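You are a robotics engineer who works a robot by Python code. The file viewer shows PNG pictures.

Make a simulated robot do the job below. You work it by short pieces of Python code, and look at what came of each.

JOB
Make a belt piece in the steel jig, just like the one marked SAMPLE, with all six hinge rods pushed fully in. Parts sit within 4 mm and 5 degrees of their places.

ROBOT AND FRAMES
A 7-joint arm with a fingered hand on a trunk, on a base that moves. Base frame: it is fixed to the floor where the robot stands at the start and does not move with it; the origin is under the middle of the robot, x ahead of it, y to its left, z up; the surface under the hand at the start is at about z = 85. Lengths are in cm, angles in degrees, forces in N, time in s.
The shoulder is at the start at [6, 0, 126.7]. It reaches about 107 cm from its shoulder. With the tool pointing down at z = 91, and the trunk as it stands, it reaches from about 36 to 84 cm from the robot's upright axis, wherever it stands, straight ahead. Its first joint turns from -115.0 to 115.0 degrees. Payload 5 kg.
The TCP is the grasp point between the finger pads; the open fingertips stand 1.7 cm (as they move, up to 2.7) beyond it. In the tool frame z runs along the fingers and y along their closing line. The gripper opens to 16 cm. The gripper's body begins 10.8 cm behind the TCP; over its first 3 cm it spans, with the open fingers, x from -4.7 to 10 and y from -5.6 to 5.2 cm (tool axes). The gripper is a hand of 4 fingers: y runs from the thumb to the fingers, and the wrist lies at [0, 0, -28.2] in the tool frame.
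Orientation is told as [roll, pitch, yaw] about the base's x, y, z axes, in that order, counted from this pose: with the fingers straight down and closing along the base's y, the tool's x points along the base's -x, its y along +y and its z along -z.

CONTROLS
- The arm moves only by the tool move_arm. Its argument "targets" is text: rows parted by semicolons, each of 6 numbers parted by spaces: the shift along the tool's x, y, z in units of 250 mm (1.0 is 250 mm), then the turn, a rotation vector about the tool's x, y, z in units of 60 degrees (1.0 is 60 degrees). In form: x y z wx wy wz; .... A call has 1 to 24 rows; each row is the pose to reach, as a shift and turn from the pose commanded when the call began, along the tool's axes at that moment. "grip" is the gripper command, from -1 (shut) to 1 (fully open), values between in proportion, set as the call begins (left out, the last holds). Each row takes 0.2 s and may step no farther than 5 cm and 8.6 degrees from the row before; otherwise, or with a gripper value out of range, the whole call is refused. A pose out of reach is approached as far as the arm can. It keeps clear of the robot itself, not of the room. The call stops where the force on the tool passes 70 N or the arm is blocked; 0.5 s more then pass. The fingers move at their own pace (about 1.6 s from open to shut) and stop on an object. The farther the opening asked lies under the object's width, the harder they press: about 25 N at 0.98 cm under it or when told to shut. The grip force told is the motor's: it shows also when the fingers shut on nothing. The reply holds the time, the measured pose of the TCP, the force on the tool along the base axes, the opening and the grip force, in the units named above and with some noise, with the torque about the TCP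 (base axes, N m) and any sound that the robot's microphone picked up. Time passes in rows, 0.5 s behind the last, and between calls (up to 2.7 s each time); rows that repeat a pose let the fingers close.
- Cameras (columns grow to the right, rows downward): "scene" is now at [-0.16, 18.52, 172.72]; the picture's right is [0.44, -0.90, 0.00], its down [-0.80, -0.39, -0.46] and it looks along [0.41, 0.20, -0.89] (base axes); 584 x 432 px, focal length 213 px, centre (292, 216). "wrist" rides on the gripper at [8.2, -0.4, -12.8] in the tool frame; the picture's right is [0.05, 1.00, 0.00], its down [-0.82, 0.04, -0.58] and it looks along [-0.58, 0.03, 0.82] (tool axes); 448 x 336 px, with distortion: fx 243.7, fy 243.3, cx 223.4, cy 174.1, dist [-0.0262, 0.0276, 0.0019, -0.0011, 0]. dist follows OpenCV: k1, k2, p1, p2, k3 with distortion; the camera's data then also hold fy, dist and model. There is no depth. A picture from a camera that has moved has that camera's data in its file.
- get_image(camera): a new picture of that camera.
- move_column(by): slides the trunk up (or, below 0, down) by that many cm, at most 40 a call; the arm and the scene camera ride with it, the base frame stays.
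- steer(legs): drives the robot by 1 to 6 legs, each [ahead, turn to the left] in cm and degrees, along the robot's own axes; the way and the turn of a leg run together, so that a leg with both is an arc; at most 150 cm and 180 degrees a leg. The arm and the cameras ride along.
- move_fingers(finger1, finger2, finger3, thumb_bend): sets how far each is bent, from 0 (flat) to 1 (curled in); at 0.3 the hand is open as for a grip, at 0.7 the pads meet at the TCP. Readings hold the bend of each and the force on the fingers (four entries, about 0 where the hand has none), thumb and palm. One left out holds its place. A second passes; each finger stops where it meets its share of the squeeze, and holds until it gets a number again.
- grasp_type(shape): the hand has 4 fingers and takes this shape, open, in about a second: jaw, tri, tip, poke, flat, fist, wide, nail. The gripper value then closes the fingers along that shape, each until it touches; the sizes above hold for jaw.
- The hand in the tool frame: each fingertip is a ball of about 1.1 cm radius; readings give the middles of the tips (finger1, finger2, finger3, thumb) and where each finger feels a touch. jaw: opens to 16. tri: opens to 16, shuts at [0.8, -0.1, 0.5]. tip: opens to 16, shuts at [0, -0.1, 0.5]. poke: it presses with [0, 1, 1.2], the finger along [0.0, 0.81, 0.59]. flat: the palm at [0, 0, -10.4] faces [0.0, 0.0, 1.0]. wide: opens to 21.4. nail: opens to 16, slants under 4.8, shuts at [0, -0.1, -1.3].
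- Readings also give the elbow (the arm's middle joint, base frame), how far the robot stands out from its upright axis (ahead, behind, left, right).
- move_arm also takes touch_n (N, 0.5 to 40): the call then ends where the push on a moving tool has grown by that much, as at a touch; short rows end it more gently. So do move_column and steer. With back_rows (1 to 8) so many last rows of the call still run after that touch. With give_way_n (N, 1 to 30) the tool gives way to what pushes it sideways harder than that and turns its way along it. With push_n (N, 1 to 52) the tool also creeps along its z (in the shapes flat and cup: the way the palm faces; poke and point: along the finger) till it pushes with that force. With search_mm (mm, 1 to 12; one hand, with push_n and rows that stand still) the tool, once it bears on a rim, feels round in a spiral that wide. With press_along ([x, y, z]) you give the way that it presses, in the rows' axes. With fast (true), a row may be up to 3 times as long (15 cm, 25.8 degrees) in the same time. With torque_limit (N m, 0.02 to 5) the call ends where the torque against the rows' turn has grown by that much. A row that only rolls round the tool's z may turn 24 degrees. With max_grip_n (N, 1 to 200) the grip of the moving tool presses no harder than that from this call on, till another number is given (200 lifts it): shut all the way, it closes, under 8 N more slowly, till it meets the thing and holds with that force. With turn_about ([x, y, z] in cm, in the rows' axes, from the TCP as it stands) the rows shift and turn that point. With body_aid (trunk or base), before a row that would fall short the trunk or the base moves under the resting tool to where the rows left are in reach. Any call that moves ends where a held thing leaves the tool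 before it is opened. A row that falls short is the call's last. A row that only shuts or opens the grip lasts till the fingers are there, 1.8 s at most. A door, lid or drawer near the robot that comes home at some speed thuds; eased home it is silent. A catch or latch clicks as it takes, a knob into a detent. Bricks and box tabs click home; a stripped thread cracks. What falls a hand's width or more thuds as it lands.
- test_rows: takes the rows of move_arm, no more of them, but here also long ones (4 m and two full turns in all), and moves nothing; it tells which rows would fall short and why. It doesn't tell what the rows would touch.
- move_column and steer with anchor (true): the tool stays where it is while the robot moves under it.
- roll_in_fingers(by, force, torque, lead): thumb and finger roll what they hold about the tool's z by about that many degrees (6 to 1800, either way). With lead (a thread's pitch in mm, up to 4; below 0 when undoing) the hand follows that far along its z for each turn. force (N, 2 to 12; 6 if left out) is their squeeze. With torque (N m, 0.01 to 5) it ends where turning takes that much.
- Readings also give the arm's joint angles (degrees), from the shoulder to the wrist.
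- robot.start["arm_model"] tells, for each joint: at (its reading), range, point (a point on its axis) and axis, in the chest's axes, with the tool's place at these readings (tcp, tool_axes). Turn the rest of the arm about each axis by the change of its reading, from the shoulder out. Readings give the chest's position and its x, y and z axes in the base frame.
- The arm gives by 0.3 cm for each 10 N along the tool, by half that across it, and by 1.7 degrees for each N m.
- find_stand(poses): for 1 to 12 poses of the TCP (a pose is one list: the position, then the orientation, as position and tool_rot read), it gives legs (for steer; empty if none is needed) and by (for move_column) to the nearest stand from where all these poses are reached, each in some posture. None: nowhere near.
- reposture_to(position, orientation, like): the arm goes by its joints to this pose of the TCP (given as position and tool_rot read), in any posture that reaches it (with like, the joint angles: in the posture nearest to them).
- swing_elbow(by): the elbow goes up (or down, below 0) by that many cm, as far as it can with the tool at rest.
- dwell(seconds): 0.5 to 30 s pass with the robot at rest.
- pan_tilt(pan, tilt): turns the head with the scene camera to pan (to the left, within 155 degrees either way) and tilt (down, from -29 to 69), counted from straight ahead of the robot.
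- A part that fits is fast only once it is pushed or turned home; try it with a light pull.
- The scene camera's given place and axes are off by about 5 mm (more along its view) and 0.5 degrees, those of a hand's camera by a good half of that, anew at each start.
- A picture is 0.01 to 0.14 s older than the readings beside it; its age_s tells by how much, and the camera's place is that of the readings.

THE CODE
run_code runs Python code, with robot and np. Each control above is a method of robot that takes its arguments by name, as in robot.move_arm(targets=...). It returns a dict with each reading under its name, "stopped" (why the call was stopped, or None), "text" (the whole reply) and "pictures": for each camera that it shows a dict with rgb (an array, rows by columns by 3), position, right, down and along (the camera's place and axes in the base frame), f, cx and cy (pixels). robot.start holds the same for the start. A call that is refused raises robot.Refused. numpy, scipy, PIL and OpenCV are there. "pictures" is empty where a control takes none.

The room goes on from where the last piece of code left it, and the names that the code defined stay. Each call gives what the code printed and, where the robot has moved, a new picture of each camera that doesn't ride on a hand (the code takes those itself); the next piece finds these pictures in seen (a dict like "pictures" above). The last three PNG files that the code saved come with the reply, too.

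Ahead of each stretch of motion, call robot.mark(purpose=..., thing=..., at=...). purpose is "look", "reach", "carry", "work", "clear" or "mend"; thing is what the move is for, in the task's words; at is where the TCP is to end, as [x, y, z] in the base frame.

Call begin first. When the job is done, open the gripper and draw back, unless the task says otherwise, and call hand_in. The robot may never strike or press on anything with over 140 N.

Request:
begin()

```text
The code runs in /workdir/runs/start0.
time_s: 0.0
position: [52.77, 5.94, 115.14]
tool_rot: [0.1, -0.1, 0.0]
contact_force: [0.2, 0.4, 0.8]
torque: [0.02, 0.02, 0.02]
gripper_width: 16.02
grip_force: 0.1
shape: jaw
bend: [0.3, 0.3, 0.3, 0.3]
finger forces: [0.0, 0.1, 0.0, 0.0, 0.0, 0.0]
fingertips: [[3.01, 9.03, 0.73], [0.01, 9.04, 0.73], [-3.06, 8.95, 0.63], [0.01, -9.21, 0.41]]
joint angles: [-35.7, 16.1, -32.6, 112.4, -6.7, 63.8, -109.4]
elbow: [18.51, 6.03, 163.09]
trunk travel left (down, up): [-87.6, 11.4]
robot x, y, heading: [0.01, 0.08, -0.0]
stands out: [58.6, 30.2, 34.5, 34.5]
chest position: [-0.03, 0.01, 126.72]
chest axes: [[1.0, 0.0, 0.0], [0.0, 1.0, -0.0001], [0.0, 0.0001, 1.0]]
head pan, tilt: [26.0, 62.8]
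at 0 s; pictures: scene
```

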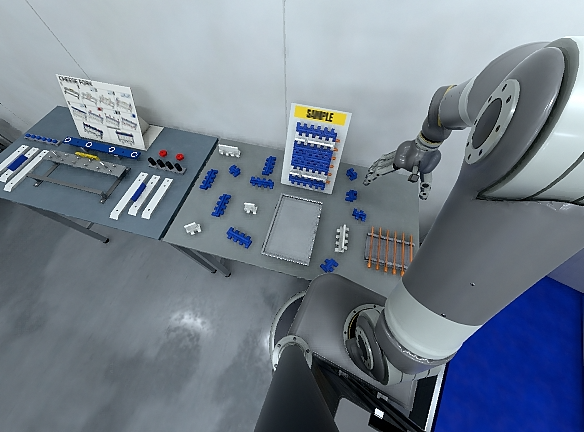

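```python
from PIL import Image
import cv2, json
print(robot.start.keys())
for k,v in robot.start.items():
    if k!='pictures': print(k, v)
s=robot.start['pictures']['scene']
print({k:v for k,v in s.items() if k!='rgb'})
im=Image.fromarray(s['rgb'])
im.crop((160,90,440,290)).resize((1400,1000),Image.LANCZOS).save('a.png')
w=robot.get_image(camera='wrist')
print(w.keys())
p=w['pictures']['wrist']
print({k:v for k,v in p.items() if k!='rgb'})
Image.fromarray(p['rgb']).resize((1344,1008),Image.LANCZOS).save('w.png')
```

```text
dict_keys(['stopped', 'text', 'time_s', 'position', 'tool_rot', 'contact_force', 'torque', 'gripper_width', 'grip_force', 'shape', 'bend', 'finger forces', 'fingertips', 'joint angles', 'elbow', 'trunk travel left (down, up)', 'robot x, y, heading', 'stands out', 'chest position', 'chest axes', 'head pan, tilt', 'pictures', 'arm_model'])
stopped None
text time_s: 0.0
position: [52.77, 5.94, 115.14]
tool_rot: [0.1, -0.1, 0.0]
contact_force: [0.2, 0.4, 0.8]
torque: [0.02, 0.02, 0.02]
gripper_width: 16.02
grip_force: 0.1
shape: jaw
bend: [0.3, 0.3, 0.3, 0.3]
finger forces: [0.0, 0.1, 0.0, 0.0, 0.0, 0.0]
fingertips: [[3.01, 9.03, 0.73], [0.01, 9.04, 0.73], [-3.06, 8.95, 0.63], [0.01, -9.21, 0.41]]
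joint angles: [-35.7, 16.1, -32.6, 112.4, -6.7, 63.8, -109.4]
elbow: [18.51, 6.03, 163.09]
trunk travel left (down, up): [-87.6, 11.4]
robot x, y, heading: [0.01, 0.08, -0.0]
stands out: [58.6, 30.2, 34.5, 34.5]
chest position: [-0.03, 0.01, 126.72]
chest axes: [[1.0, 0.0, 0.0], [0.0, 1.0, -0.0001], [0.0, 0.0001, 1.0]]
head pan, tilt: [26.0, 62.8]
time_s 0.0
position [52.77, 5.94, 115.14]
tool_rot [0.1, -0.1, 0.0]
contact_force [0.2, 0.4, 0.8]
torque [0.02, 0.02, 0.02]
gripper_width 16.02
grip_force 0.1
shape jaw
bend [0.3, 0.3, 0.3, 0.3]
finger forces [0.0, 0.1, 0.0, 0.0, 0.0, 0.0]
fingertips [[3.01, 9.03, 0.73], [0.01, 9.04, 0.73], [-3.06, 8.95, 0.63], [0.01, -9.21, 0.41]]
joint angles [-35.7, 16.1, -32.6, 112.4, -6.7, 63.8, -109.4]
elbow [18.51, 6.03, 163.09]
trunk travel left (down, up) [-87.6, 11.4]
robot x, y, heading [0.01, 0.08, -0.0]
stands out [58.6, 30.2, 34.5, 34.5]
chest position [-0.03, 0.01, 126.72]
chest axes [[1.0, 0.0, 0.0], [0.0, 1.0, -0.0001], [0.0, 0.0001, 1.0]]
head pan, tilt [26.0, 62.8]
arm_model {'at': [-35.71, 16.06, -32.62, 112.36, -6.74, 63.81, -109.35], 'range': [[-112.0, 112.0], [-18.0, 155.0], [-147.0, 147.0], [2.0, 147.0], [-164.0, 164.0], [-164.0, 164.0], [-172.0, 172.0]], 'point': [[5.99, -0.01, -9.99], [5.99, -0.01, 0.01], [8.6, 1.86, 11.16], [18.53, 6.37, 36.26], [31.04, 6.64, 32.12], [52.78, 5.86, 16.59], [52.79, 5.86, 9.59]], 'axis': [[0.0, 0.0001, -1.0], [-0.5837, 0.812, 0.0001], [0.2246, 0.1614, 0.961], [-0.071, 0.9863, -0.149], [0.8134, -0.0292, -0.581], [0.2871, 0.817, -0.5], [0.0001, 0.0001, -1.0]], 'slides': [False, False, False, False, False, False, False], 'tcp': [52.79, 5.87, -11.58], 'tool_axes': [[-1.0, 0.0001, -0.0001], [0.0001, 1.0, 0.0001], [0.0001, 0.0001, -1.0]]}
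{'position': array([-1.6000e-01,  1.8520e+01,  1.7272e+02]), 'right': array([ 4.379e-01, -8.990e-01,  1.000e-04]), 'down': array([-0.7999, -0.3896, -0.4565]), 'along': array([ 0.4104,  0.1998, -0.8897]), 'f': 212.7, 'cx': 292.0, 'cy': 216.0, 'age_s': 0.022}
dict_keys(['stopped', 'text', 'taken', 'pictures'])
{'position': array([ 44.69,   5.41, 128.  ]), 'right': array([-5.180e-02,  9.987e-01,  3.000e-04]), 'down': array([0.815 , 0.0421, 0.578 ]), 'along': array([ 0.5772,  0.0301, -0.8161]), 'f': 243.7, 'cx': 223.4, 'cy': 174.1, 'fy': 243.3, 'dist': array([-0.0262,  0.0276,  0.0019, -0.0011,  0.    ]), 'model': 'radial', 'age_s': 0.025}
at 0 s; pictures: a.png, w.png
```

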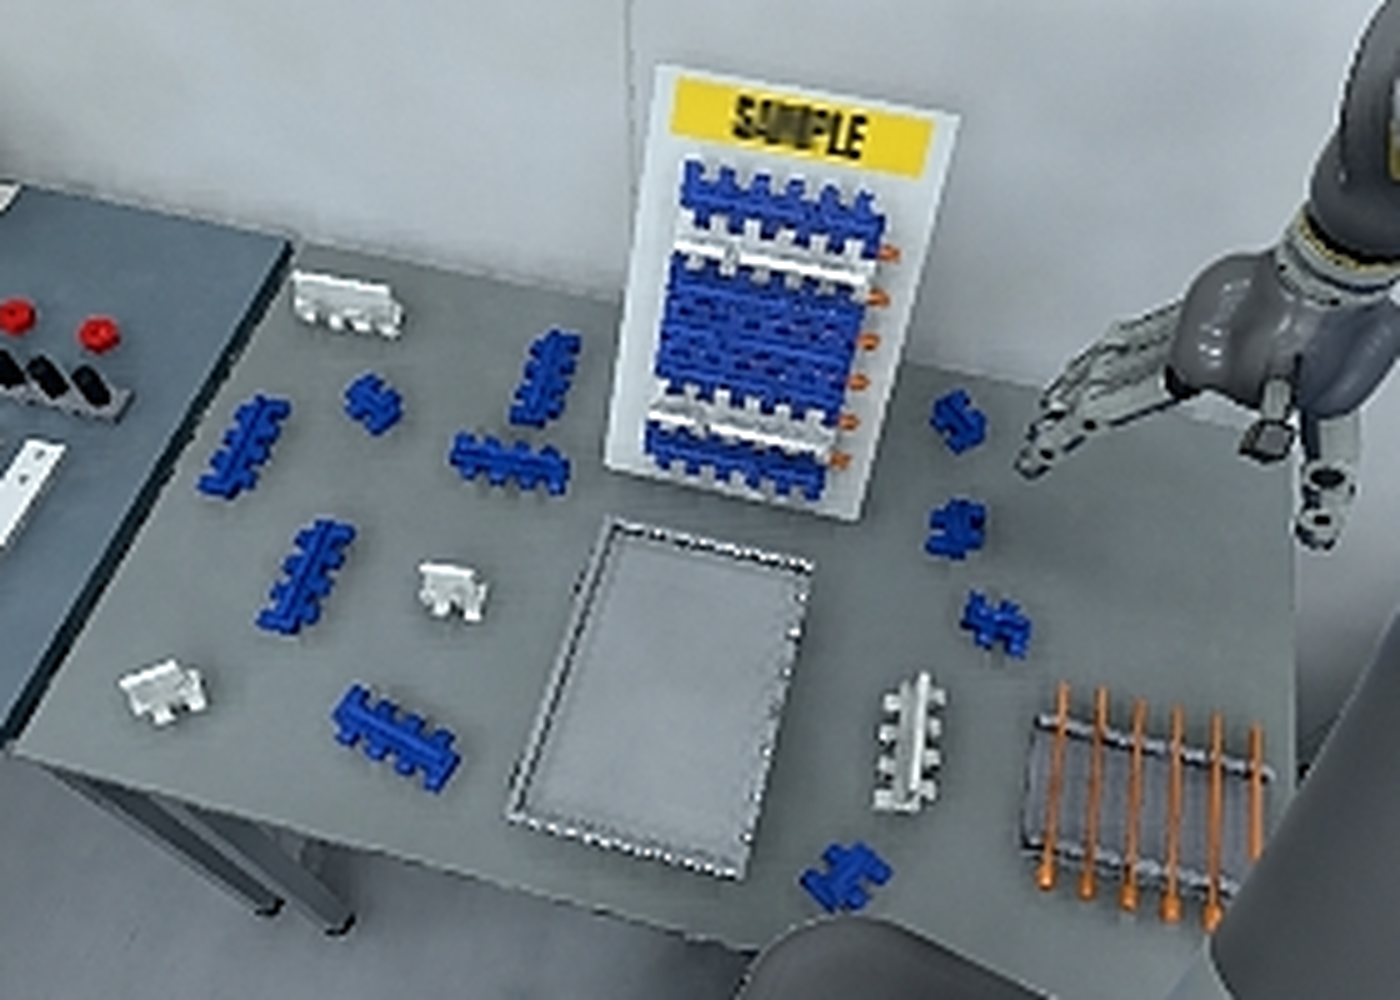

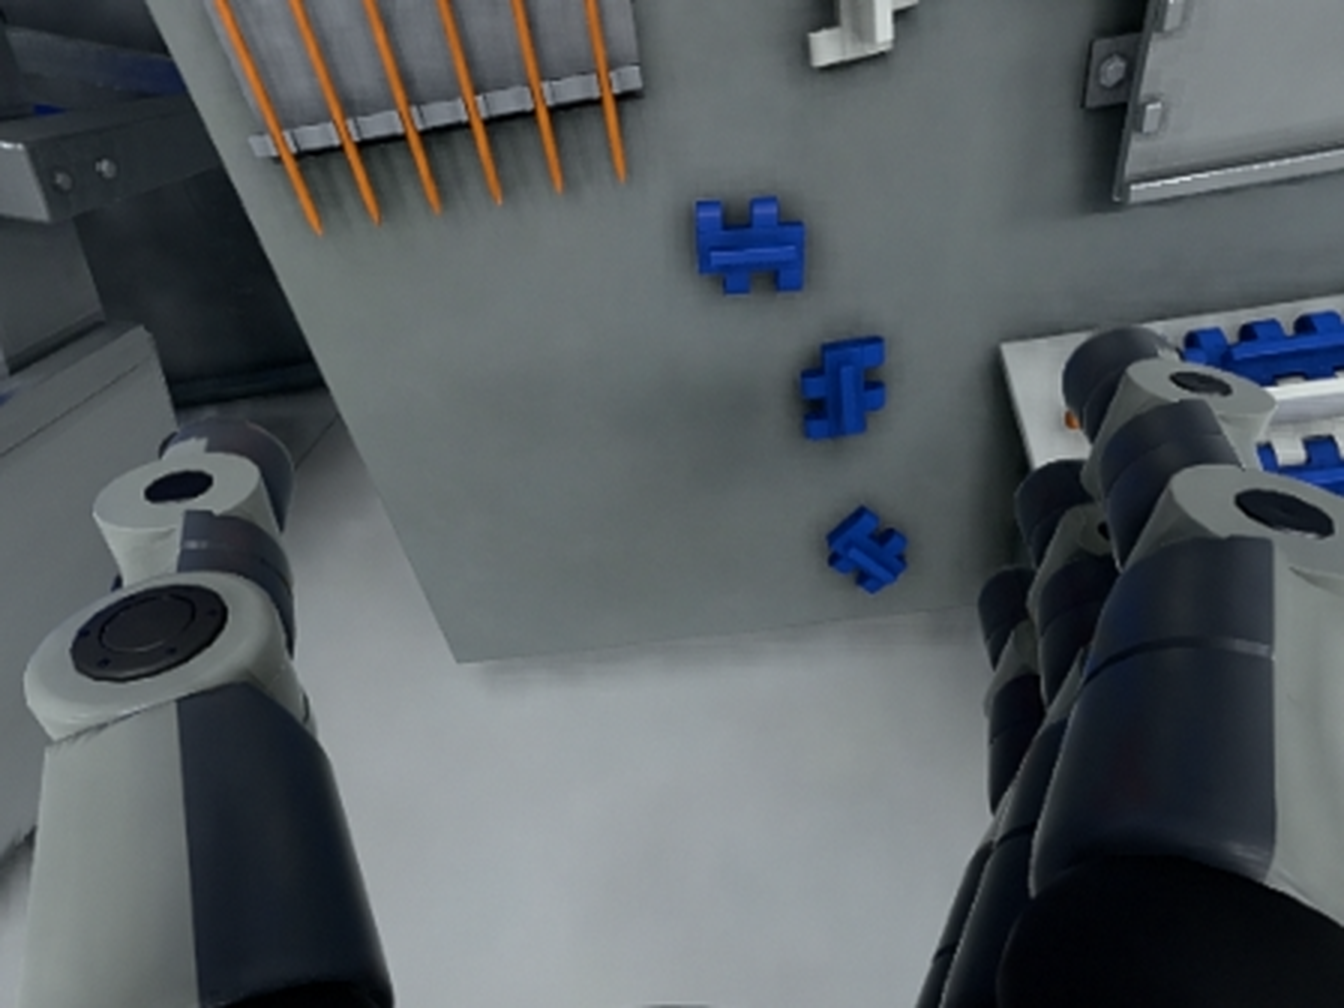

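```python
import time, pickle
from scipy.spatial.transform import Rotation as Rot
from PIL import ImageDraw
def grab(cam,n=1):
    ps=[robot.get_image(camera=cam)['pictures'][cam] for _ in range(n)]
    p=dict(ps[-1]); p['rgb']=np.mean([q['rgb'].astype(float) for q in ps],0).round().astype(np.uint8)
    for k in ('position','right','down','along'): p[k]=np.mean([q[k] for q in ps],0)
    return p
def camR(p):
    R=np.array([p['right'],p['down'],p['along']],float)
    U,_,V=np.linalg.svd(R); return U@V
def proj(p,X):
    X=np.asarray(X,float); c=(X-p['position'])@camR(p).T
    x=c[...,0]/c[...,2]; y=c[...,1]/c[...,2]
    if 'dist' in p:
        k1,k2,p1,p2,k3=p['dist']; r2=x*x+y*y; r2=np.minimum(r2,4)
        g=1+k1*r2+k2*r2**2+k3*r2**3
        x,y=x*g+2*p1*x*y+p2*(r2+2*x*x), y*g+p1*(r2+2*y*y)+2*p2*x*y
    u=p['f']*x+p['cx']; v=p.get('fy',p['f'])*y+p['cy']
    u=np.where(c[...,2]>0,u,-1e4)
    return np.stack([u,v],-1)
def ray(p,uv):
    K=np.array([[p['f'],0,p['cx']],[0,p.get('fy',p['f']),p['cy']],[0,0,1]])
    q=cv2.undistortPoints(np.array([[uv]],float),K,np.array(p.get('dist',np.zeros(5)),float))[0,0]
    d=camR(p).T@np.array([q[0],q[1],1]); return d/np.linalg.norm(d)
def onz(p,uv,z):
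    d=ray(p,uv); return p['position']+d*(z-p['position'][2])/d[2]
def ortho(p,x0,x1,y0,y1,z,res=10,grid=5,fn=None,gain=1.0):
    # picture: up = +x, left = +y
    H=int((x1-x0)*res); W=int((y1-y0)*res)
    xs=x1-(np.arange(H)+.5)/res; ys=y1-(np.arange(W)+.5)/res
    X=np.stack([*np.meshgrid(xs,ys,indexing='ij'),np.full((H,W),z)],-1)
    uv=proj(p,X).astype(np.float32)
    im=cv2.remap(p['rgb'],uv[...,0],uv[...,1],cv2.INTER_CUBIC)
    im=Image.fromarray(np.clip(im*gain,0,255).astype(np.uint8))
    if grid:
        d=ImageDraw.Draw(im)
        for x in np.arange(np.ceil(x0/grid)*grid,x1,grid):
            for y in np.arange(np.ceil(y0/grid)*grid,y1,grid):
                a,b=(y1-y)*res,(x1-x)*res
                d.line([a-3,b,a+3,b],fill=(255,0,0)); d.line([a,b-3,a,b+3],fill=(255,0,0))
            d.text((0,(x1-x)*res-5),'%g'%x,fill=(255,255,0))
        for y in np.arange(np.ceil(y0/grid)*grid,y1,grid): d.text(((y1-y)*res-5,0),'%g'%y,fill=(255,255,0))
    if fn: im.save(fn)
    return im
S0=grab('scene',12); W0=grab('wrist',6)
ortho(S0,20,90,-20,90,85.5,res=13,fn='a.png')
ortho(W0,35,85,-15,35,85.5,res=20,fn='b.png')
Image.fromarray(S0['rgb']).crop((275,95,360,200)).resize((1020,1260),Image.BICUBIC).save('c.png')
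```

```text
at 0 s; pictures: a.png, b.png, c.png
```

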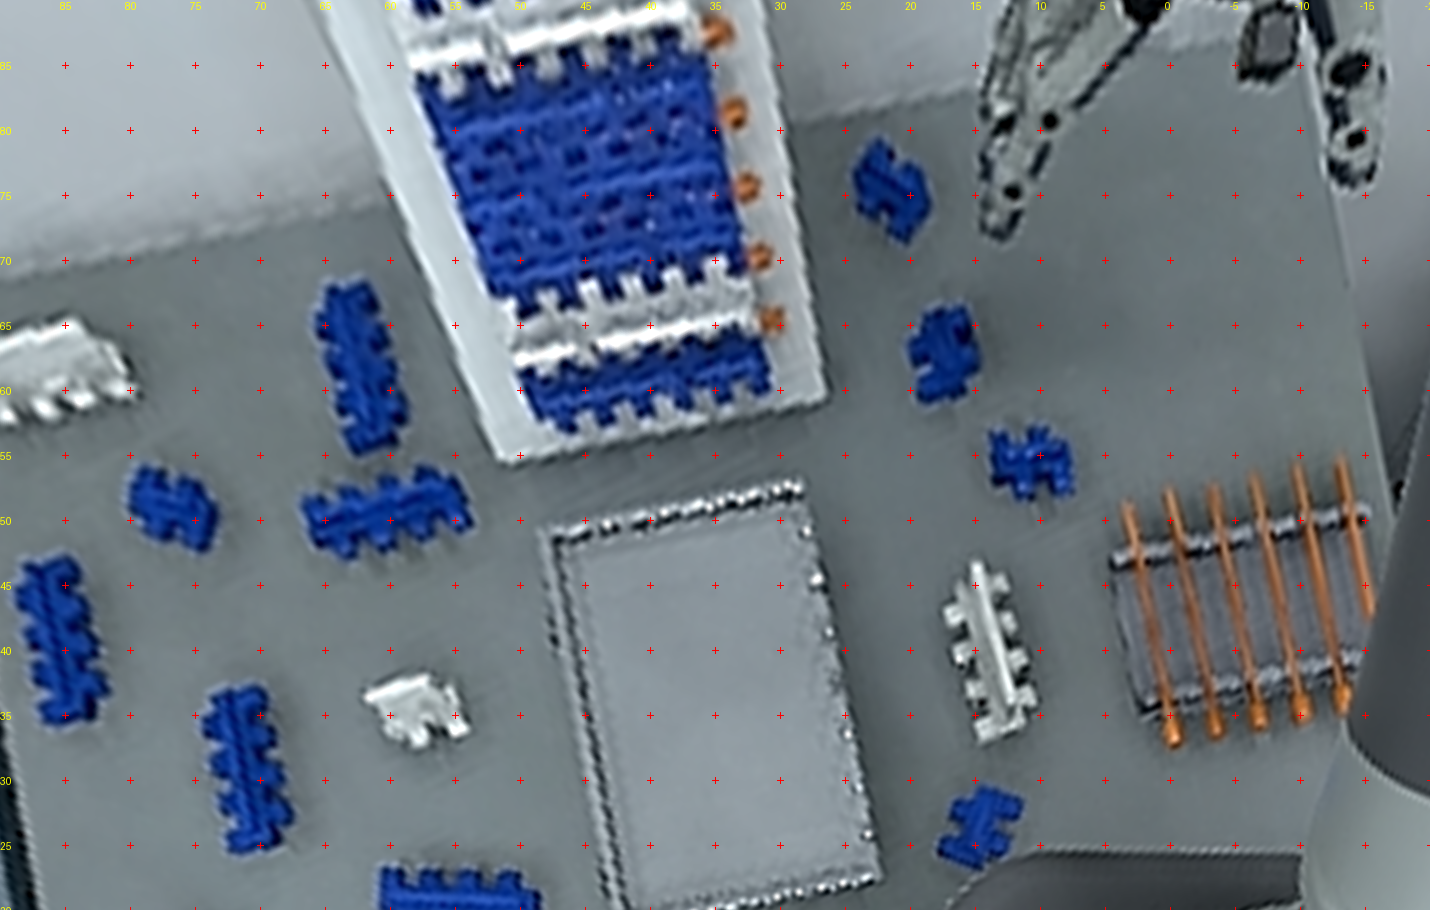

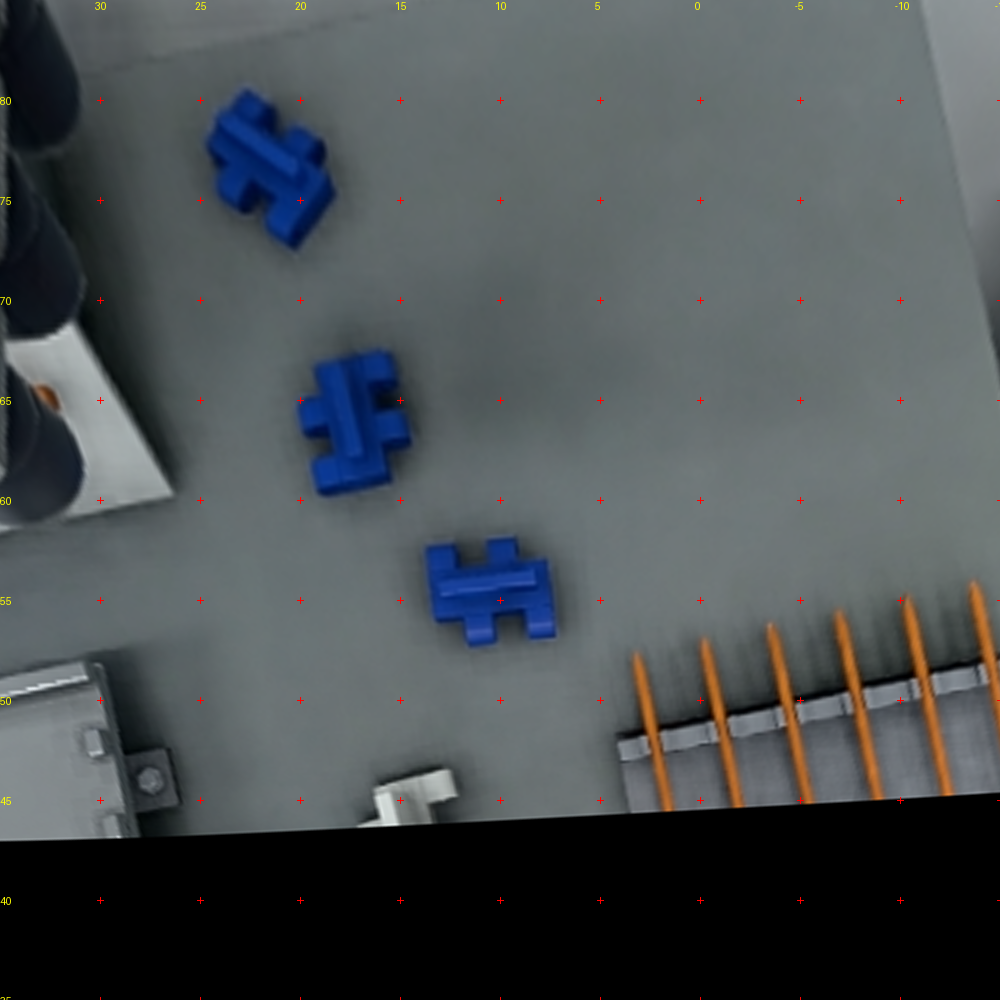

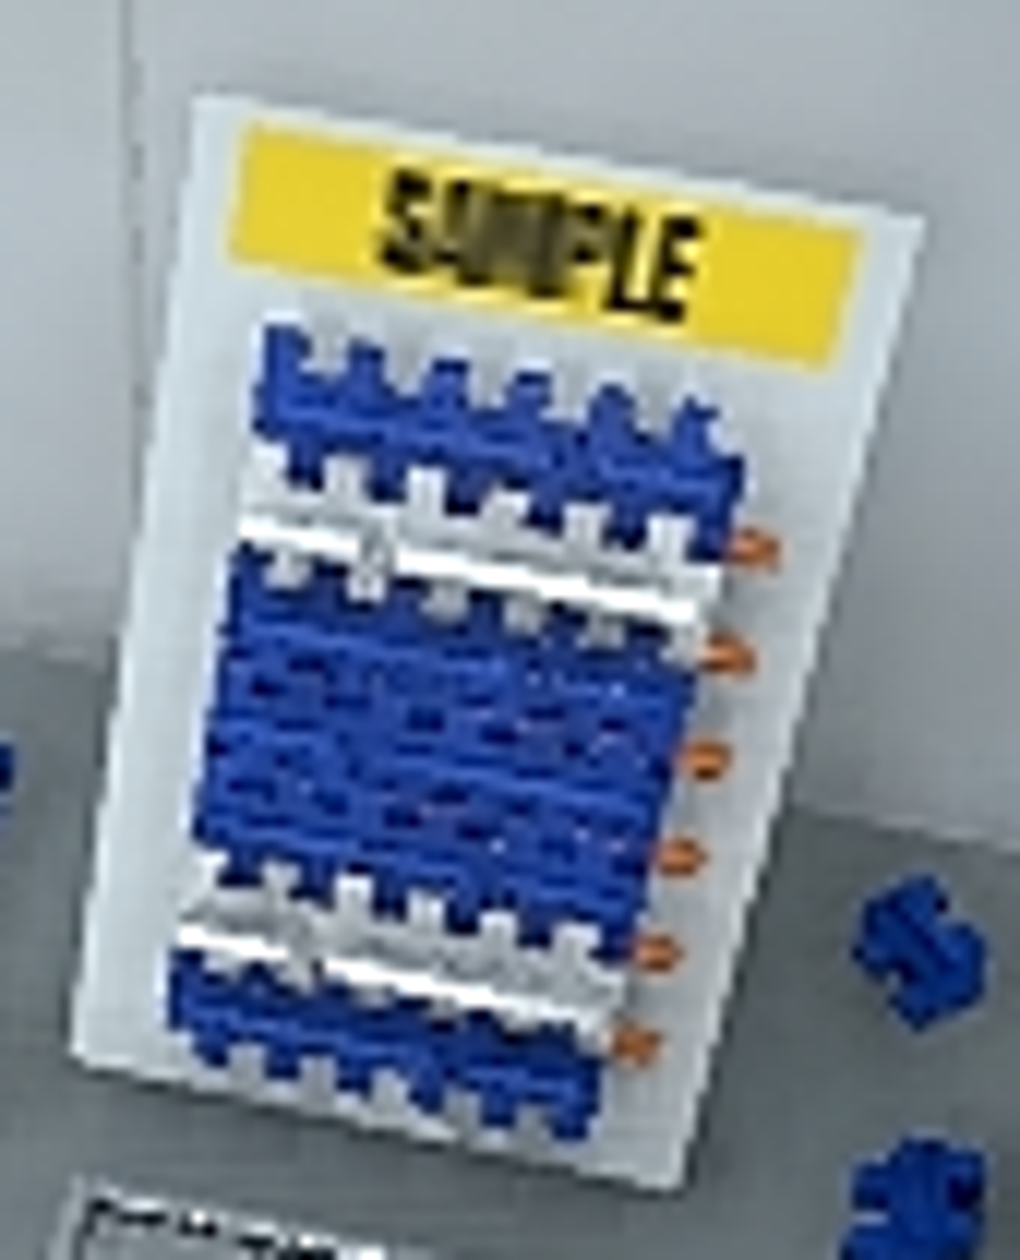

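```python
ortho(S0,-15,90,-25,105,85.5,res=10,fn='a.png')
Image.fromarray(S0['rgb']).resize((1460,1080),Image.BICUBIC).save('b.png')
import itertools
mods0={'LB1':(61.5,62,100-90),'LB2':(50.5,60,100),'LB3':(41,85,10),'LB4':(31,71,10),'LB5':(20,55,90),'SB1':(51,77,70),'SB2':(75,21,50),'SB3':(63,17,10),'SB4':(54.5,10.5,95),'SB5':(26,15,-25),'LW1':(60,84,100),'LW2':(39,14,10),'SW1':(34,57,100),'SW2':(19,82,110)}
for k,(x,y,a) in mods0.items():
    out=[]
    for yaw in (a,a-180,a+180):
        if abs(yaw)>200: continue
        r=robot.find_stand(poses=[[x,y,87,0,0,yaw]])
        out.append((yaw,{kk:v for kk,v in r.items() if kk in('legs','by')}))
    print(k,out)
print(r)
```

```text
LB1 [(10, {'legs': [[0.0, 45.0], [21.21, 0.0], [0.0, -45.0]], 'by': 0.0}), (-170, {'legs': [[0.0, 45.0], [21.21, 0.0], [0.0, -45.0]], 'by': 0.0}), (190, {'legs': [[0.0, 45.0], [21.21, 0.0], [0.0, -45.0]], 'by': 0.0})]
LB2 [(100, {'legs': [[0.0, 63.4], [16.77, 0.0], [0.0, -63.4]], 'by': 0.0}), (-80, {'legs': [[0.0, 63.4], [16.77, 0.0], [0.0, -63.4]], 'by': 0.0})]
LB3 [(10, {'legs': [[0.0, 76.0], [30.92, 0.0], [0.0, -76.0]], 'by': 0.0}), (-170, {'legs': [[0.0, 76.0], [30.92, 0.0], [0.0, -76.0]], 'by': 0.0}), (190, {'legs': [[0.0, 76.0], [30.92, 0.0], [0.0, -76.0]], 'by': 0.0})]
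LB4 [(10, {'legs': [[0.0, -90.0], [-15.0, 0.0], [0.0, 90.0]], 'by': 0.0}), (-170, {'legs': [[0.0, -90.0], [-15.0, 0.0], [0.0, 90.0]], 'by': 0.0}), (190, {'legs': [[0.0, -90.0], [-15.0, 0.0], [0.0, 90.0]], 'by': 0.0})]
LB5 [(90, {'legs': [], 'by': 0.0}), (-90, {'legs': [], 'by': 0.0})]
SB1 [(70, {'legs': [[0.0, 76.0], [30.92, 0.0], [0.0, -76.0]], 'by': 0.0}), (-110, {'legs': [[0.0, 76.0], [30.92, 0.0], [0.0, -76.0]], 'by': 0.0})]
SB2 [(50, {'legs': [[0.0, 63.4], [16.77, 0.0], [0.0, -63.4]], 'by': 0.0}), (-130, {'legs': [[0.0, 63.4], [16.77, 0.0], [0.0, -63.4]], 'by': 0.0})]
SB3 [(10, {'legs': [], 'by': 0.0}), (-170, {'legs': [], 'by': 0.0}), (190, {'legs': [], 'by': 0.0})]
SB4 [(95, {'legs': [], 'by': 0.0}), (-85, {'legs': [], 'by': 0.0})]
SB5 [(-25, {'legs': [], 'by': 10.0}), (155, {'legs': [], 'by': 10.0})]
LW1 [(100, {'legs': [[0.0, 68.2], [40.39, 0.0], [0.0, -53.2]], 'by': 0.0}), (-80, {'legs': [[0.0, 68.2], [40.39, 0.0], [0.0, -53.2]], 'by': 0.0})]
LW2 [(10, {'legs': [], 'by': 0.0}), (-170, {'legs': [], 'by': 0.0}), (190, {'legs': [], 'by': 0.0})]
SW1 [(100, {'legs': [[0.0, -90.0], [-7.5, 0.0], [0.0, 90.0]], 'by': 0.0}), (-80, {'legs': [[0.0, -90.0], [-7.5, 0.0], [0.0, 90.0]], 'by': 0.0})]
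SW2 [(110, {'legs': [[0.0, -90.0], [-22.5, 0.0], [0.0, 90.0]], 'by': 0.0}), (-70, {'legs': [[0.0, -90.0], [-22.5, 0.0], [0.0, 90.0]], 'by': 0.0})]
{'stopped': None, 'text': 'legs: [[0.0, -90.0], [-22.5, 0.0], [0.0, 90.0]]\nby: 0.0', 'legs': [[0.0, -90.0], [-22.5, 0.0], [0.0, 90.0]], 'by': 0.0, 'pictures': {}}
at 0 s; pictures: scene, a.png, b.png
```

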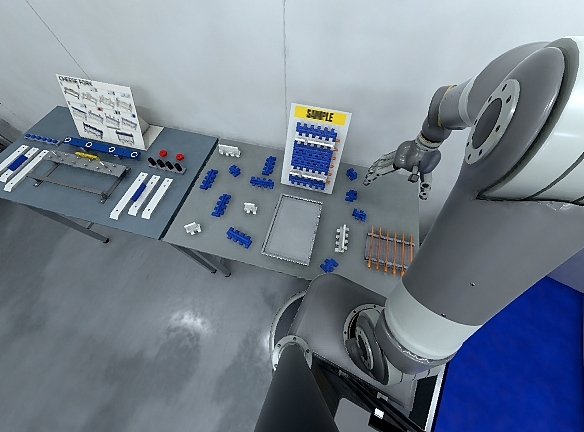

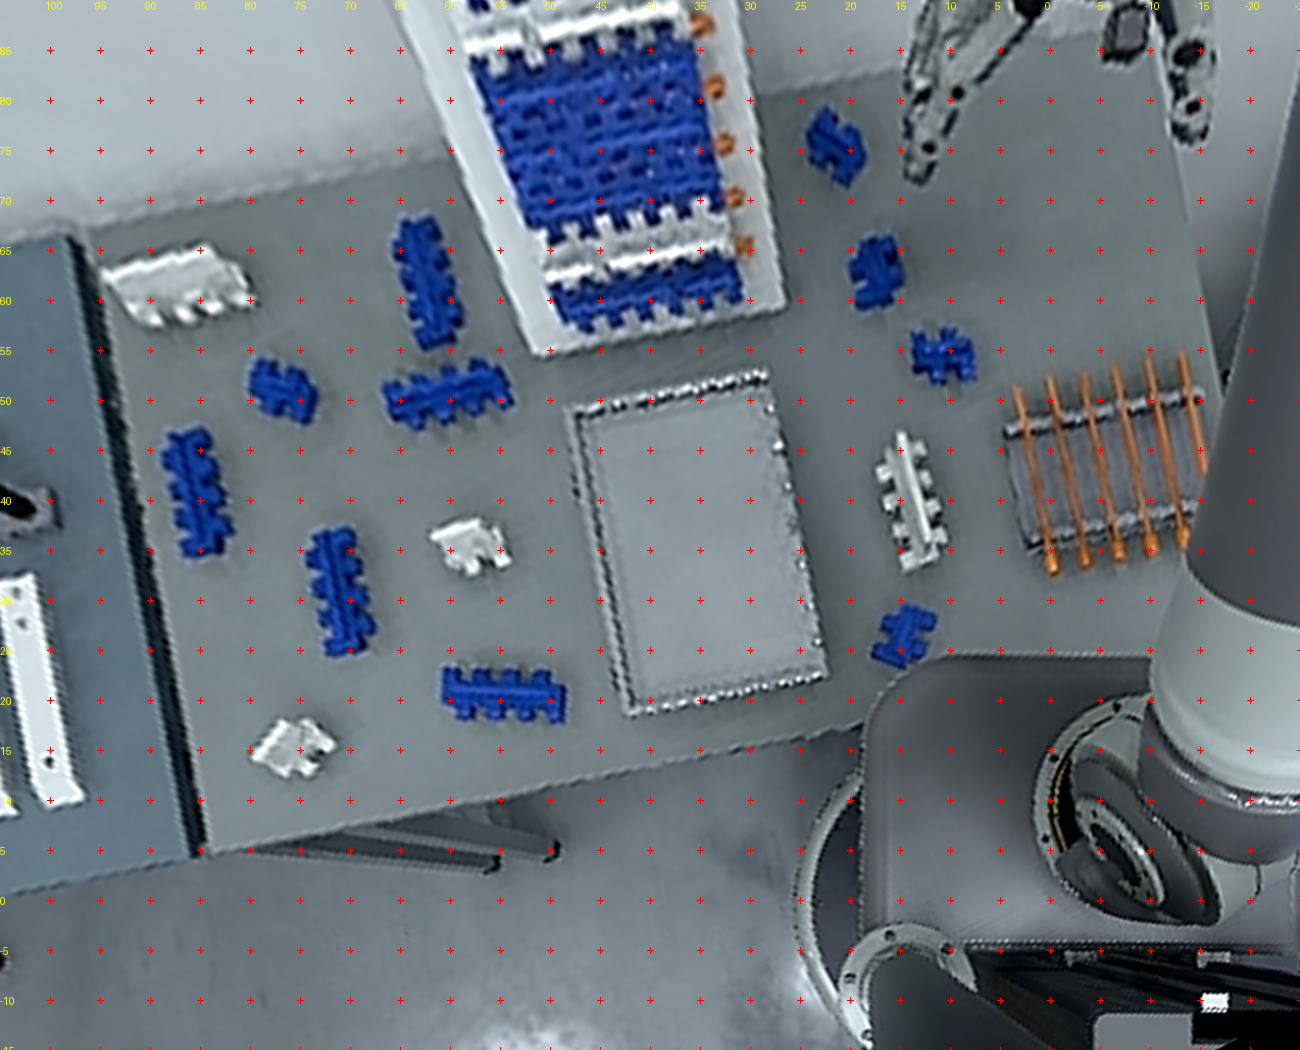

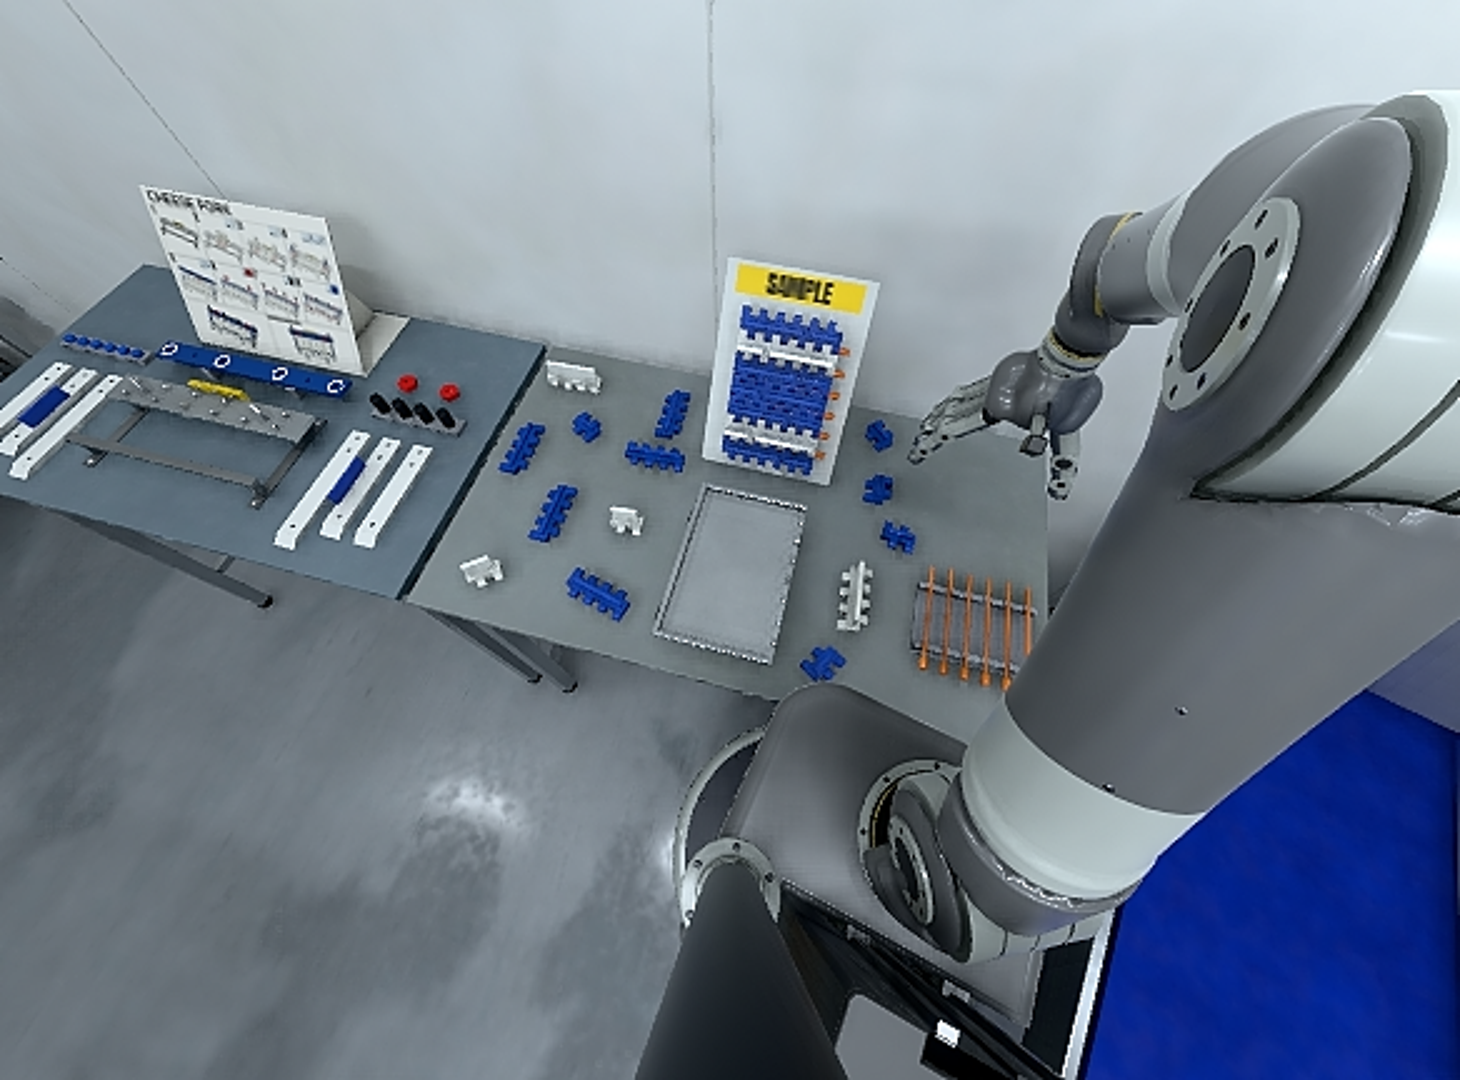

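```python
from scipy.optimize import least_squares
AM=robot.start['arm_model']
R0=np.diag([-1.,1,-1])
def Rtool(rpy): return Rot.from_euler('xyz',rpy,degrees=True).as_matrix()@R0
def rpy_of(R): return Rot.from_matrix(R@R0).as_euler('xyz',degrees=True)
def fk(q,chest=np.array([0,0,126.72]),head=0,full=False):
    R=np.eye(3); t=np.zeros(3); pts=[]
    for i in range(7):
        a=np.array(AM['axis'][i]); a=a/np.linalg.norm(a); p=np.array(AM['point'][i])
        pts.append(R@p+t)
        Ri=Rot.from_rotvec(a*np.radians(q[i]-AM['at'][i])).as_matrix()
        t=R@(p-Ri@p)+t; R=R@Ri
    C=Rot.from_euler('z',head,degrees=True).as_matrix()
    P=C@(R@np.array(AM['tcp'])+t)+chest; RR=C@R@np.array(AM['tool_axes']).T
    if full: return P,RR,[C@p+chest for p in pts]
    return P,RR
lo,hi=np.array(AM['range']).T
def ik(P,R,q0,chest=np.array([0,0,126.72]),head=0,w=0.002):
    def f(q):
        p,r=fk(q,chest,head)
        return np.r_[p-P,Rot.from_matrix(r@R.T).as_rotvec()*30,w*(q-q0),0.01*q[2]]
    s=least_squares(f,np.clip(q0,lo+1,hi-1),bounds=(lo,hi))
    return s.x,np.linalg.norm(s.fun[:6])
q0=np.array(AM['at'])
for P,yaw in [((55,10.5,100),93),((55,10.5,87),93),((63,17,87),10),((75,21,87),50),((26,15,87),-25),((26,15,87),155),((26,28,87),101),((48,32,87),101),((20,55,87),90)]:
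    for g in (q0,np.array([0,16,0,112,30,-64,20.])):
        q,e=ik(np.array(P,float),Rtool([0,0,yaw]),g)
        print(P,yaw,q.round(0),round(e,2))
for uv in [(107,241),(213,272),(228,275)]: print(onz(S0,uv,0).round(1))
```

```text
(55, 10.5, 100) 93 [  -1.   32.   14.  112.  -23.   43. -172.] 0.01
(55, 10.5, 100) 93 [ 13.  36.  31. 112. 164. -46.  44.] 0.01
(55, 10.5, 87) 93 [  -9.   48.    4.  110.  -13.   27. -172.] 0.0
(55, 10.5, 87) 93 [ -2.  49.  13. 110. 164. -28.  35.] 0.0
(63, 17, 87) 10 [-18.  55.  -2.  90.  -7.  40. -96.] 0.0
(63, 17, 87) 10 [-15.  55.   2.  90. -13.  40. -91.] 0.0
(75, 21, 87) 50 [ -18.   72.   -1.   54.  -16.   63. -141.] 0.0
(75, 21, 87) 50 [ -21.   72.   -9.   54. -152.  -64.   70.] 0.0
(26, 15, 87) -25 [-33.  39.   4. 147.  31.  -6. -57.] 1.67
(26, 15, 87) -25 [-39.  39.  -2. 147. -17.  -5.  -8.] 1.67
(26, 15, 87) 155 [ -45.   40.   -7.  147.  -46.   -7. -157.] 1.66
(26, 15, 87) 155 [-26.  40.  10. 147.  59.  -9.  95.] 1.66
(26, 28, 87) 101 [ -53.   39.    2.  136.  -15.    5. -124.] 0.0
(26, 28, 87) 101 [-47.  40.   7. 136. 133.  -7.  93.] 0.0
(48, 32, 87) 101 [ -36.   50.    1.  104.  -10.   30. -160.] 0.0
(48, 32, 87) 101 [-26.  51.  14. 104. 164. -32.  54.] 0.0
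(20, 55, 87) 90 [ -76.   53.   -0.   96.   -9.   36. -113.] 0.0
(20, 55, 87) 90 [-63.  54.  17.  96. 164. -38. 105.] 0.01
[-12.  189.9   0. ]
[ 6.2 92.3  0. ]
[ 9.5 80.1  0. ]
at 0 s; pictures: none, as the robot has not moved
```

```python
ps=[robot.get_image(camera='wrist') for _ in range(6)]
for r in ps:
    p=r['pictures']['wrist']; print(p['position'],p['right'],p['along'],p['age_s'])
print(r['text'], r['taken'])
print([m for m in dir(robot) if not m.startswith('_')])
Image.fromarray(W0['rgb']).crop((220,55,320,205)).resize((900,1350),Image.BICUBIC).point(lambda v:min(255,int(255*(v/255)**0.7))).save('a.png')
Image.fromarray(W0['rgb']).crop((348,0,448,170)).resize((800,1360),Image.BICUBIC).point(lambda v:min(255,int(255*(v/255)**0.8))).save('b.png')
```

```text
[ 44.69   5.41 128.  ] [-5.180e-02  9.987e-01  3.000e-04] [ 0.5772  0.0301 -0.8161] 0.025
[ 44.69   5.41 128.  ] [-5.180e-02  9.987e-01  3.000e-04] [ 0.5772  0.0301 -0.8161] 0.025
[ 44.69   5.41 128.  ] [-5.180e-02  9.987e-01  3.000e-04] [ 0.5772  0.0301 -0.8161] 0.025
[ 44.69   5.41 128.  ] [-5.180e-02  9.987e-01  3.000e-04] [ 0.5772  0.0301 -0.8161] 0.025
[ 44.69   5.41 128.  ] [-5.180e-02  9.987e-01  3.000e-04] [ 0.5772  0.0301 -0.8161] 0.025
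[ 44.69   5.41 128.  ] [-5.180e-02  9.987e-01  3.000e-04] [ 0.5772  0.0301 -0.8161] 0.025
taken 
['Refused', 'start']
at 0 s; pictures: a.png, b.png
```

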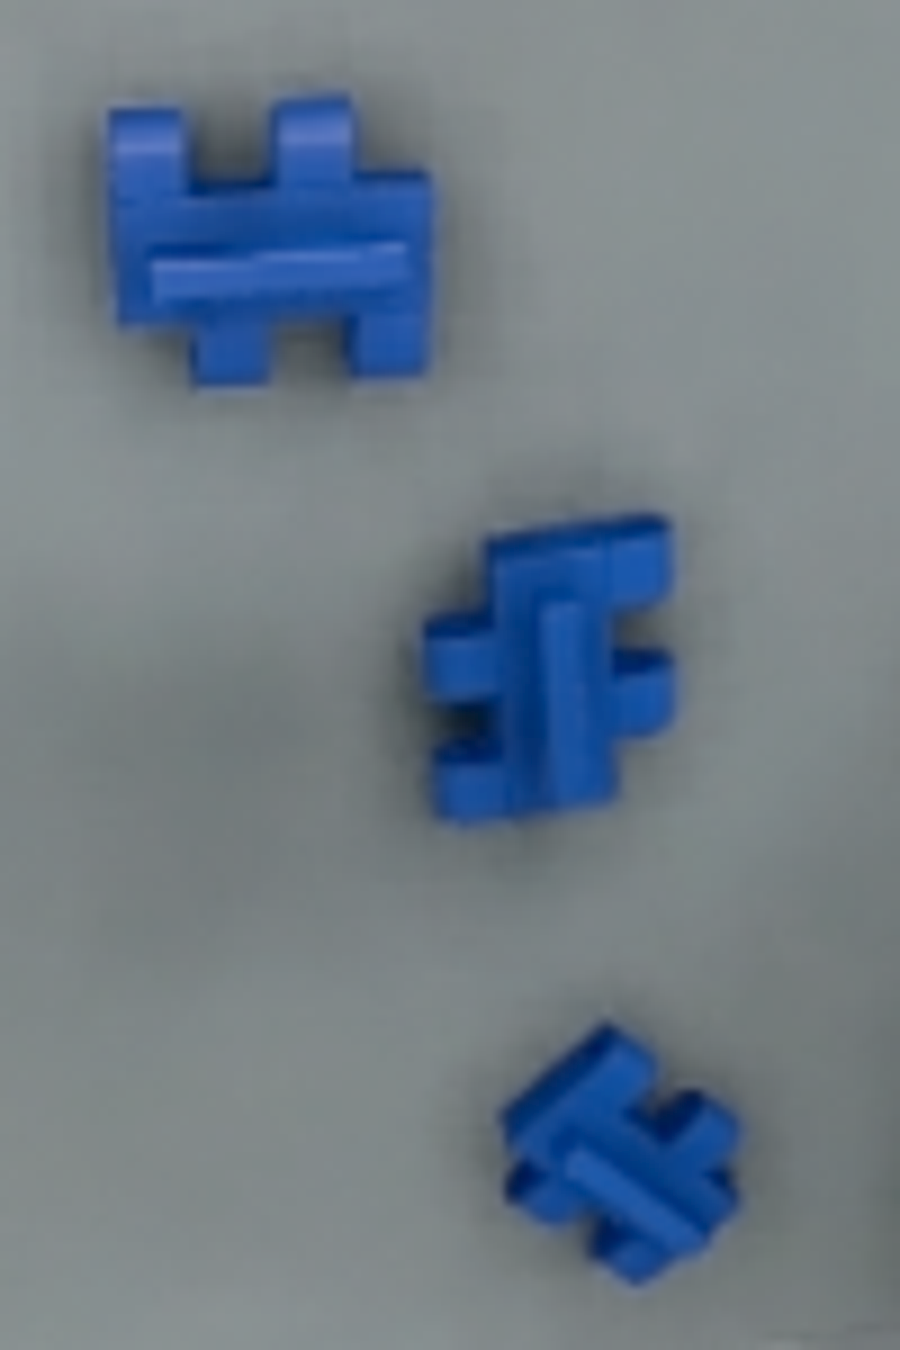

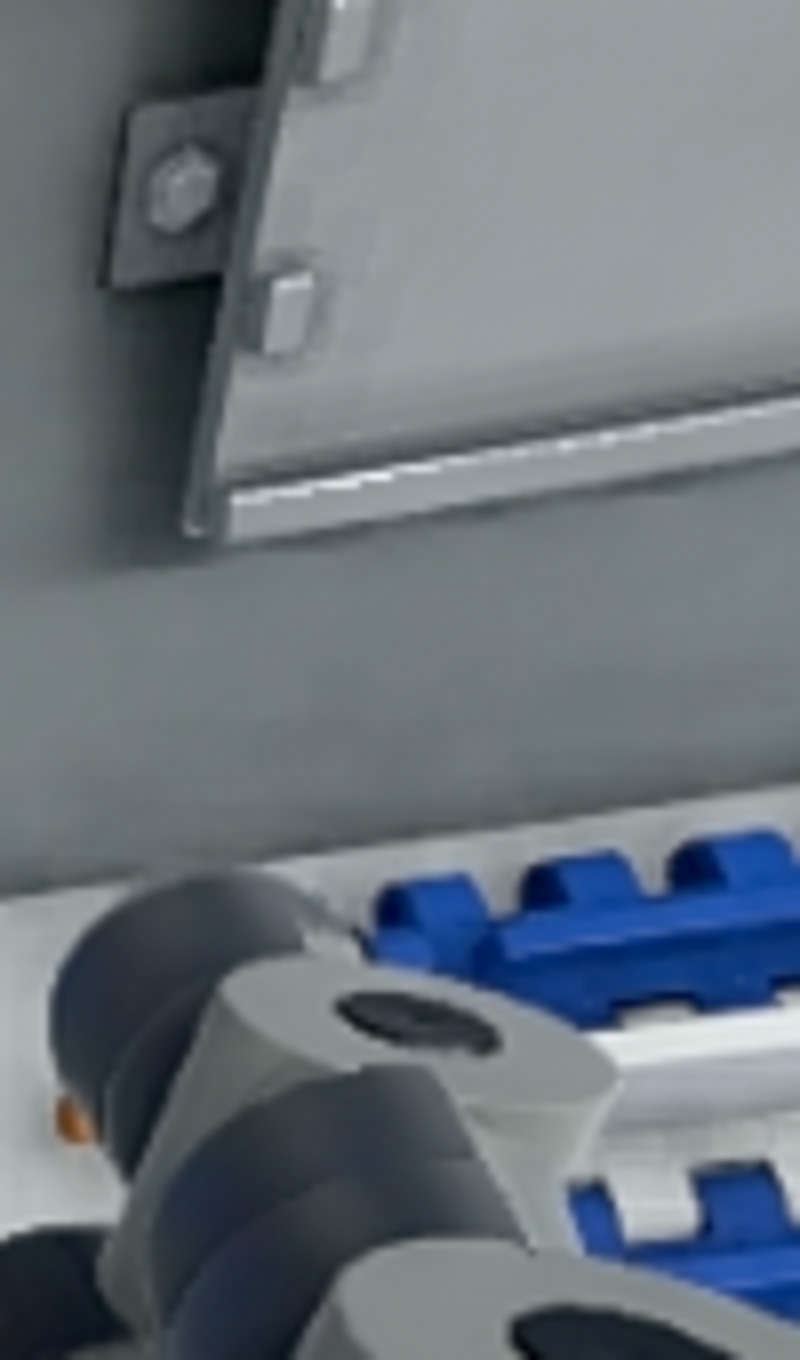

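```python
from scipy.spatial.transform import Slerp
ST=dict(P=np.array([52.77,5.89,115.14]),R=Rtool([0,0,0]),last=robot.start)
LOG=[]; PICS={'W0':W0}
def rows_of(poses):
    out=[]
    for P,R in poses:
        d=ST['R'].T@(P-ST['P'])/25; w=np.degrees(Rot.from_matrix(ST['R'].T@R).as_rotvec())/60
        out.append(' '.join('%.5f'%v for v in np.r_[d,w]))
    return '; '.join(out)
def toR(o):
    if o is None: return None
    o=np.asarray(o,float)
    if o.shape==(3,3): return o
    if o.shape==(): return Rtool([0,0,float(o)])
    return Rtool(o)
def plan(wps,v=4.0,w=7.5,ease=True,blend=0.0,nmin=1,P0=None,R_0=None):
    Ps=[ST['P'] if P0 is None else P0]; Rs=[ST['R'] if R_0 is None else R_0]
    for P,o in wps:
        Ps.append(np.array(P,float)); Rs.append(Rs[-1] if o is None else toR(o))
    L=[max(np.linalg.norm(Ps[i+1]-Ps[i])/v,np.degrees(Rot.from_matrix(Rs[i].T@Rs[i+1]).magnitude())/w,1e-6) for i in range(len(Ps)-1)]
    s=np.r_[0,np.cumsum(L)]; T=s[-1]; Ps=np.array(Ps); sl=Slerp(s,Rot.from_matrix(np.array(Rs)))
    n=max(nmin,int(np.ceil(T+(1.2 if ease and T>1 else 0))))
    wt=np.ones(n)
    if ease and n>=3: wt[0]=0.5; wt[-1]=0.3
    ss=np.clip(np.cumsum(wt)/wt.sum()*T,0,T)
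    def at(x): return np.array([np.interp(x,s,Ps[:,k]) for k in range(3)])
    out=[]
    for x in ss:
        b=min(blend,x,T-x)
        P=np.mean([at(x+e) for e in np.linspace(-b,b,7)],0) if b>0 else at(x)
        out.append((P,sl(x).as_matrix()))
    return out
def brief(r):
    print('t=%.1f'%r['time_s'],'pos',r['position'],'rot',r['tool_rot'],'F',r['contact_force'],'w',r['gripper_width'],'gf',r['grip_force'],'ff',r['finger forces'],'q',r['joint angles'],'chest',r['chest position'],'STOP:%s'%r['stopped'] if r['stopped'] else '')
    for l in r['text'].split('\n'):
        if l.split(':')[0] not in ('time_s','position','tool_rot','contact_force','torque','gripper_width','grip_force','shape','bend','finger forces','fingertips','joint angles','elbow','trunk travel left (down, up)','robot x, y, heading','stands out','chest position','chest axes','head pan, tilt') and l.strip(): print('  >',l)
def run(poses,quiet=False,**kw):
    for i in range(0,len(poses),24):
        ch=poses[i:i+24]
        r=robot.move_arm(targets=rows_of(ch),**kw); ST['last']=r
        if r['stopped'] or 'push_n' in kw or 'give_way_n' in kw:
            ST['P']=np.array(r['position'],float); ST['R']=ch[-1][1] if not 'give_way_n' in kw else Rtool(r['tool_rot'])
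        else: ST['P'],ST['R']=ch[-1]
        LOG.append((ch[-1],{k:v for k,v in r.items() if k!='pictures'}))
        if r['stopped']: break
    if not quiet: brief(r)
    return r
def go(*wps,v=4.0,w=7.5,blend=0.0,nmin=1,hold=0,ease=True,**kw):
    ps=plan(wps,v,w,ease,blend,nmin); ps+=[ps[-1]]*hold
    return run(ps,**kw)
def test(*wps):
    ps=[];R=ST['R']
    for P,o in wps:
        R=R if o is None else toR(o); ps.append((np.array(P,float),R))
    print(robot.test_rows(targets=rows_of(ps))['text'])
def snap(name,fn='w.png',k=3,g=0.8):
    p=grab('wrist',1); p['rd']={a:b for a,b in ST['last'].items() if a!='pictures'}; p['cmd']=(ST['P'].copy(),ST['R'].copy()); PICS[name]=p
    if fn: Image.fromarray((255*(p['rgb']/255)**g).astype(np.uint8)).resize((448*k,336*k),Image.BICUBIC).save(fn)
    return p
test(((54,8.5,108),58),((55,10.5,96),93),((55,10.5,87),93))
robot.mark(purpose='reach',thing='short blue module',at=[55,10.5,88])
r=go(((54,8.5,108),58))
p=snap('W1')
print(r['pictures'].keys())
```

```text
every row is in reach
fingertips at the last pose, as now bent (base frame): [[46.2, 7.0, 86.3], [46.0, 10.0, 86.3], [45.9, 13.0, 86.3], [64.2, 11.0, 86.6]]
t=2.4 pos [54.0, 8.37, 108.1] rot [-0.1, 0.0, 58.0] F [0.0, 0.0, 0.4] w 16.02 gf 0.1 ff [0.0, 0.1, 0.0, 0.1, 0.0, 0.0] q [-25.7, 23.0, -18.4, 113.0, -4.2, 53.1, -160.4] chest [-0.04, 0.02, 126.76] 
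  > joints allow a turn about the tool's z of: [360.0, -50.0]
dict_keys([])
at 2 s; pictures: scene, w.png
```

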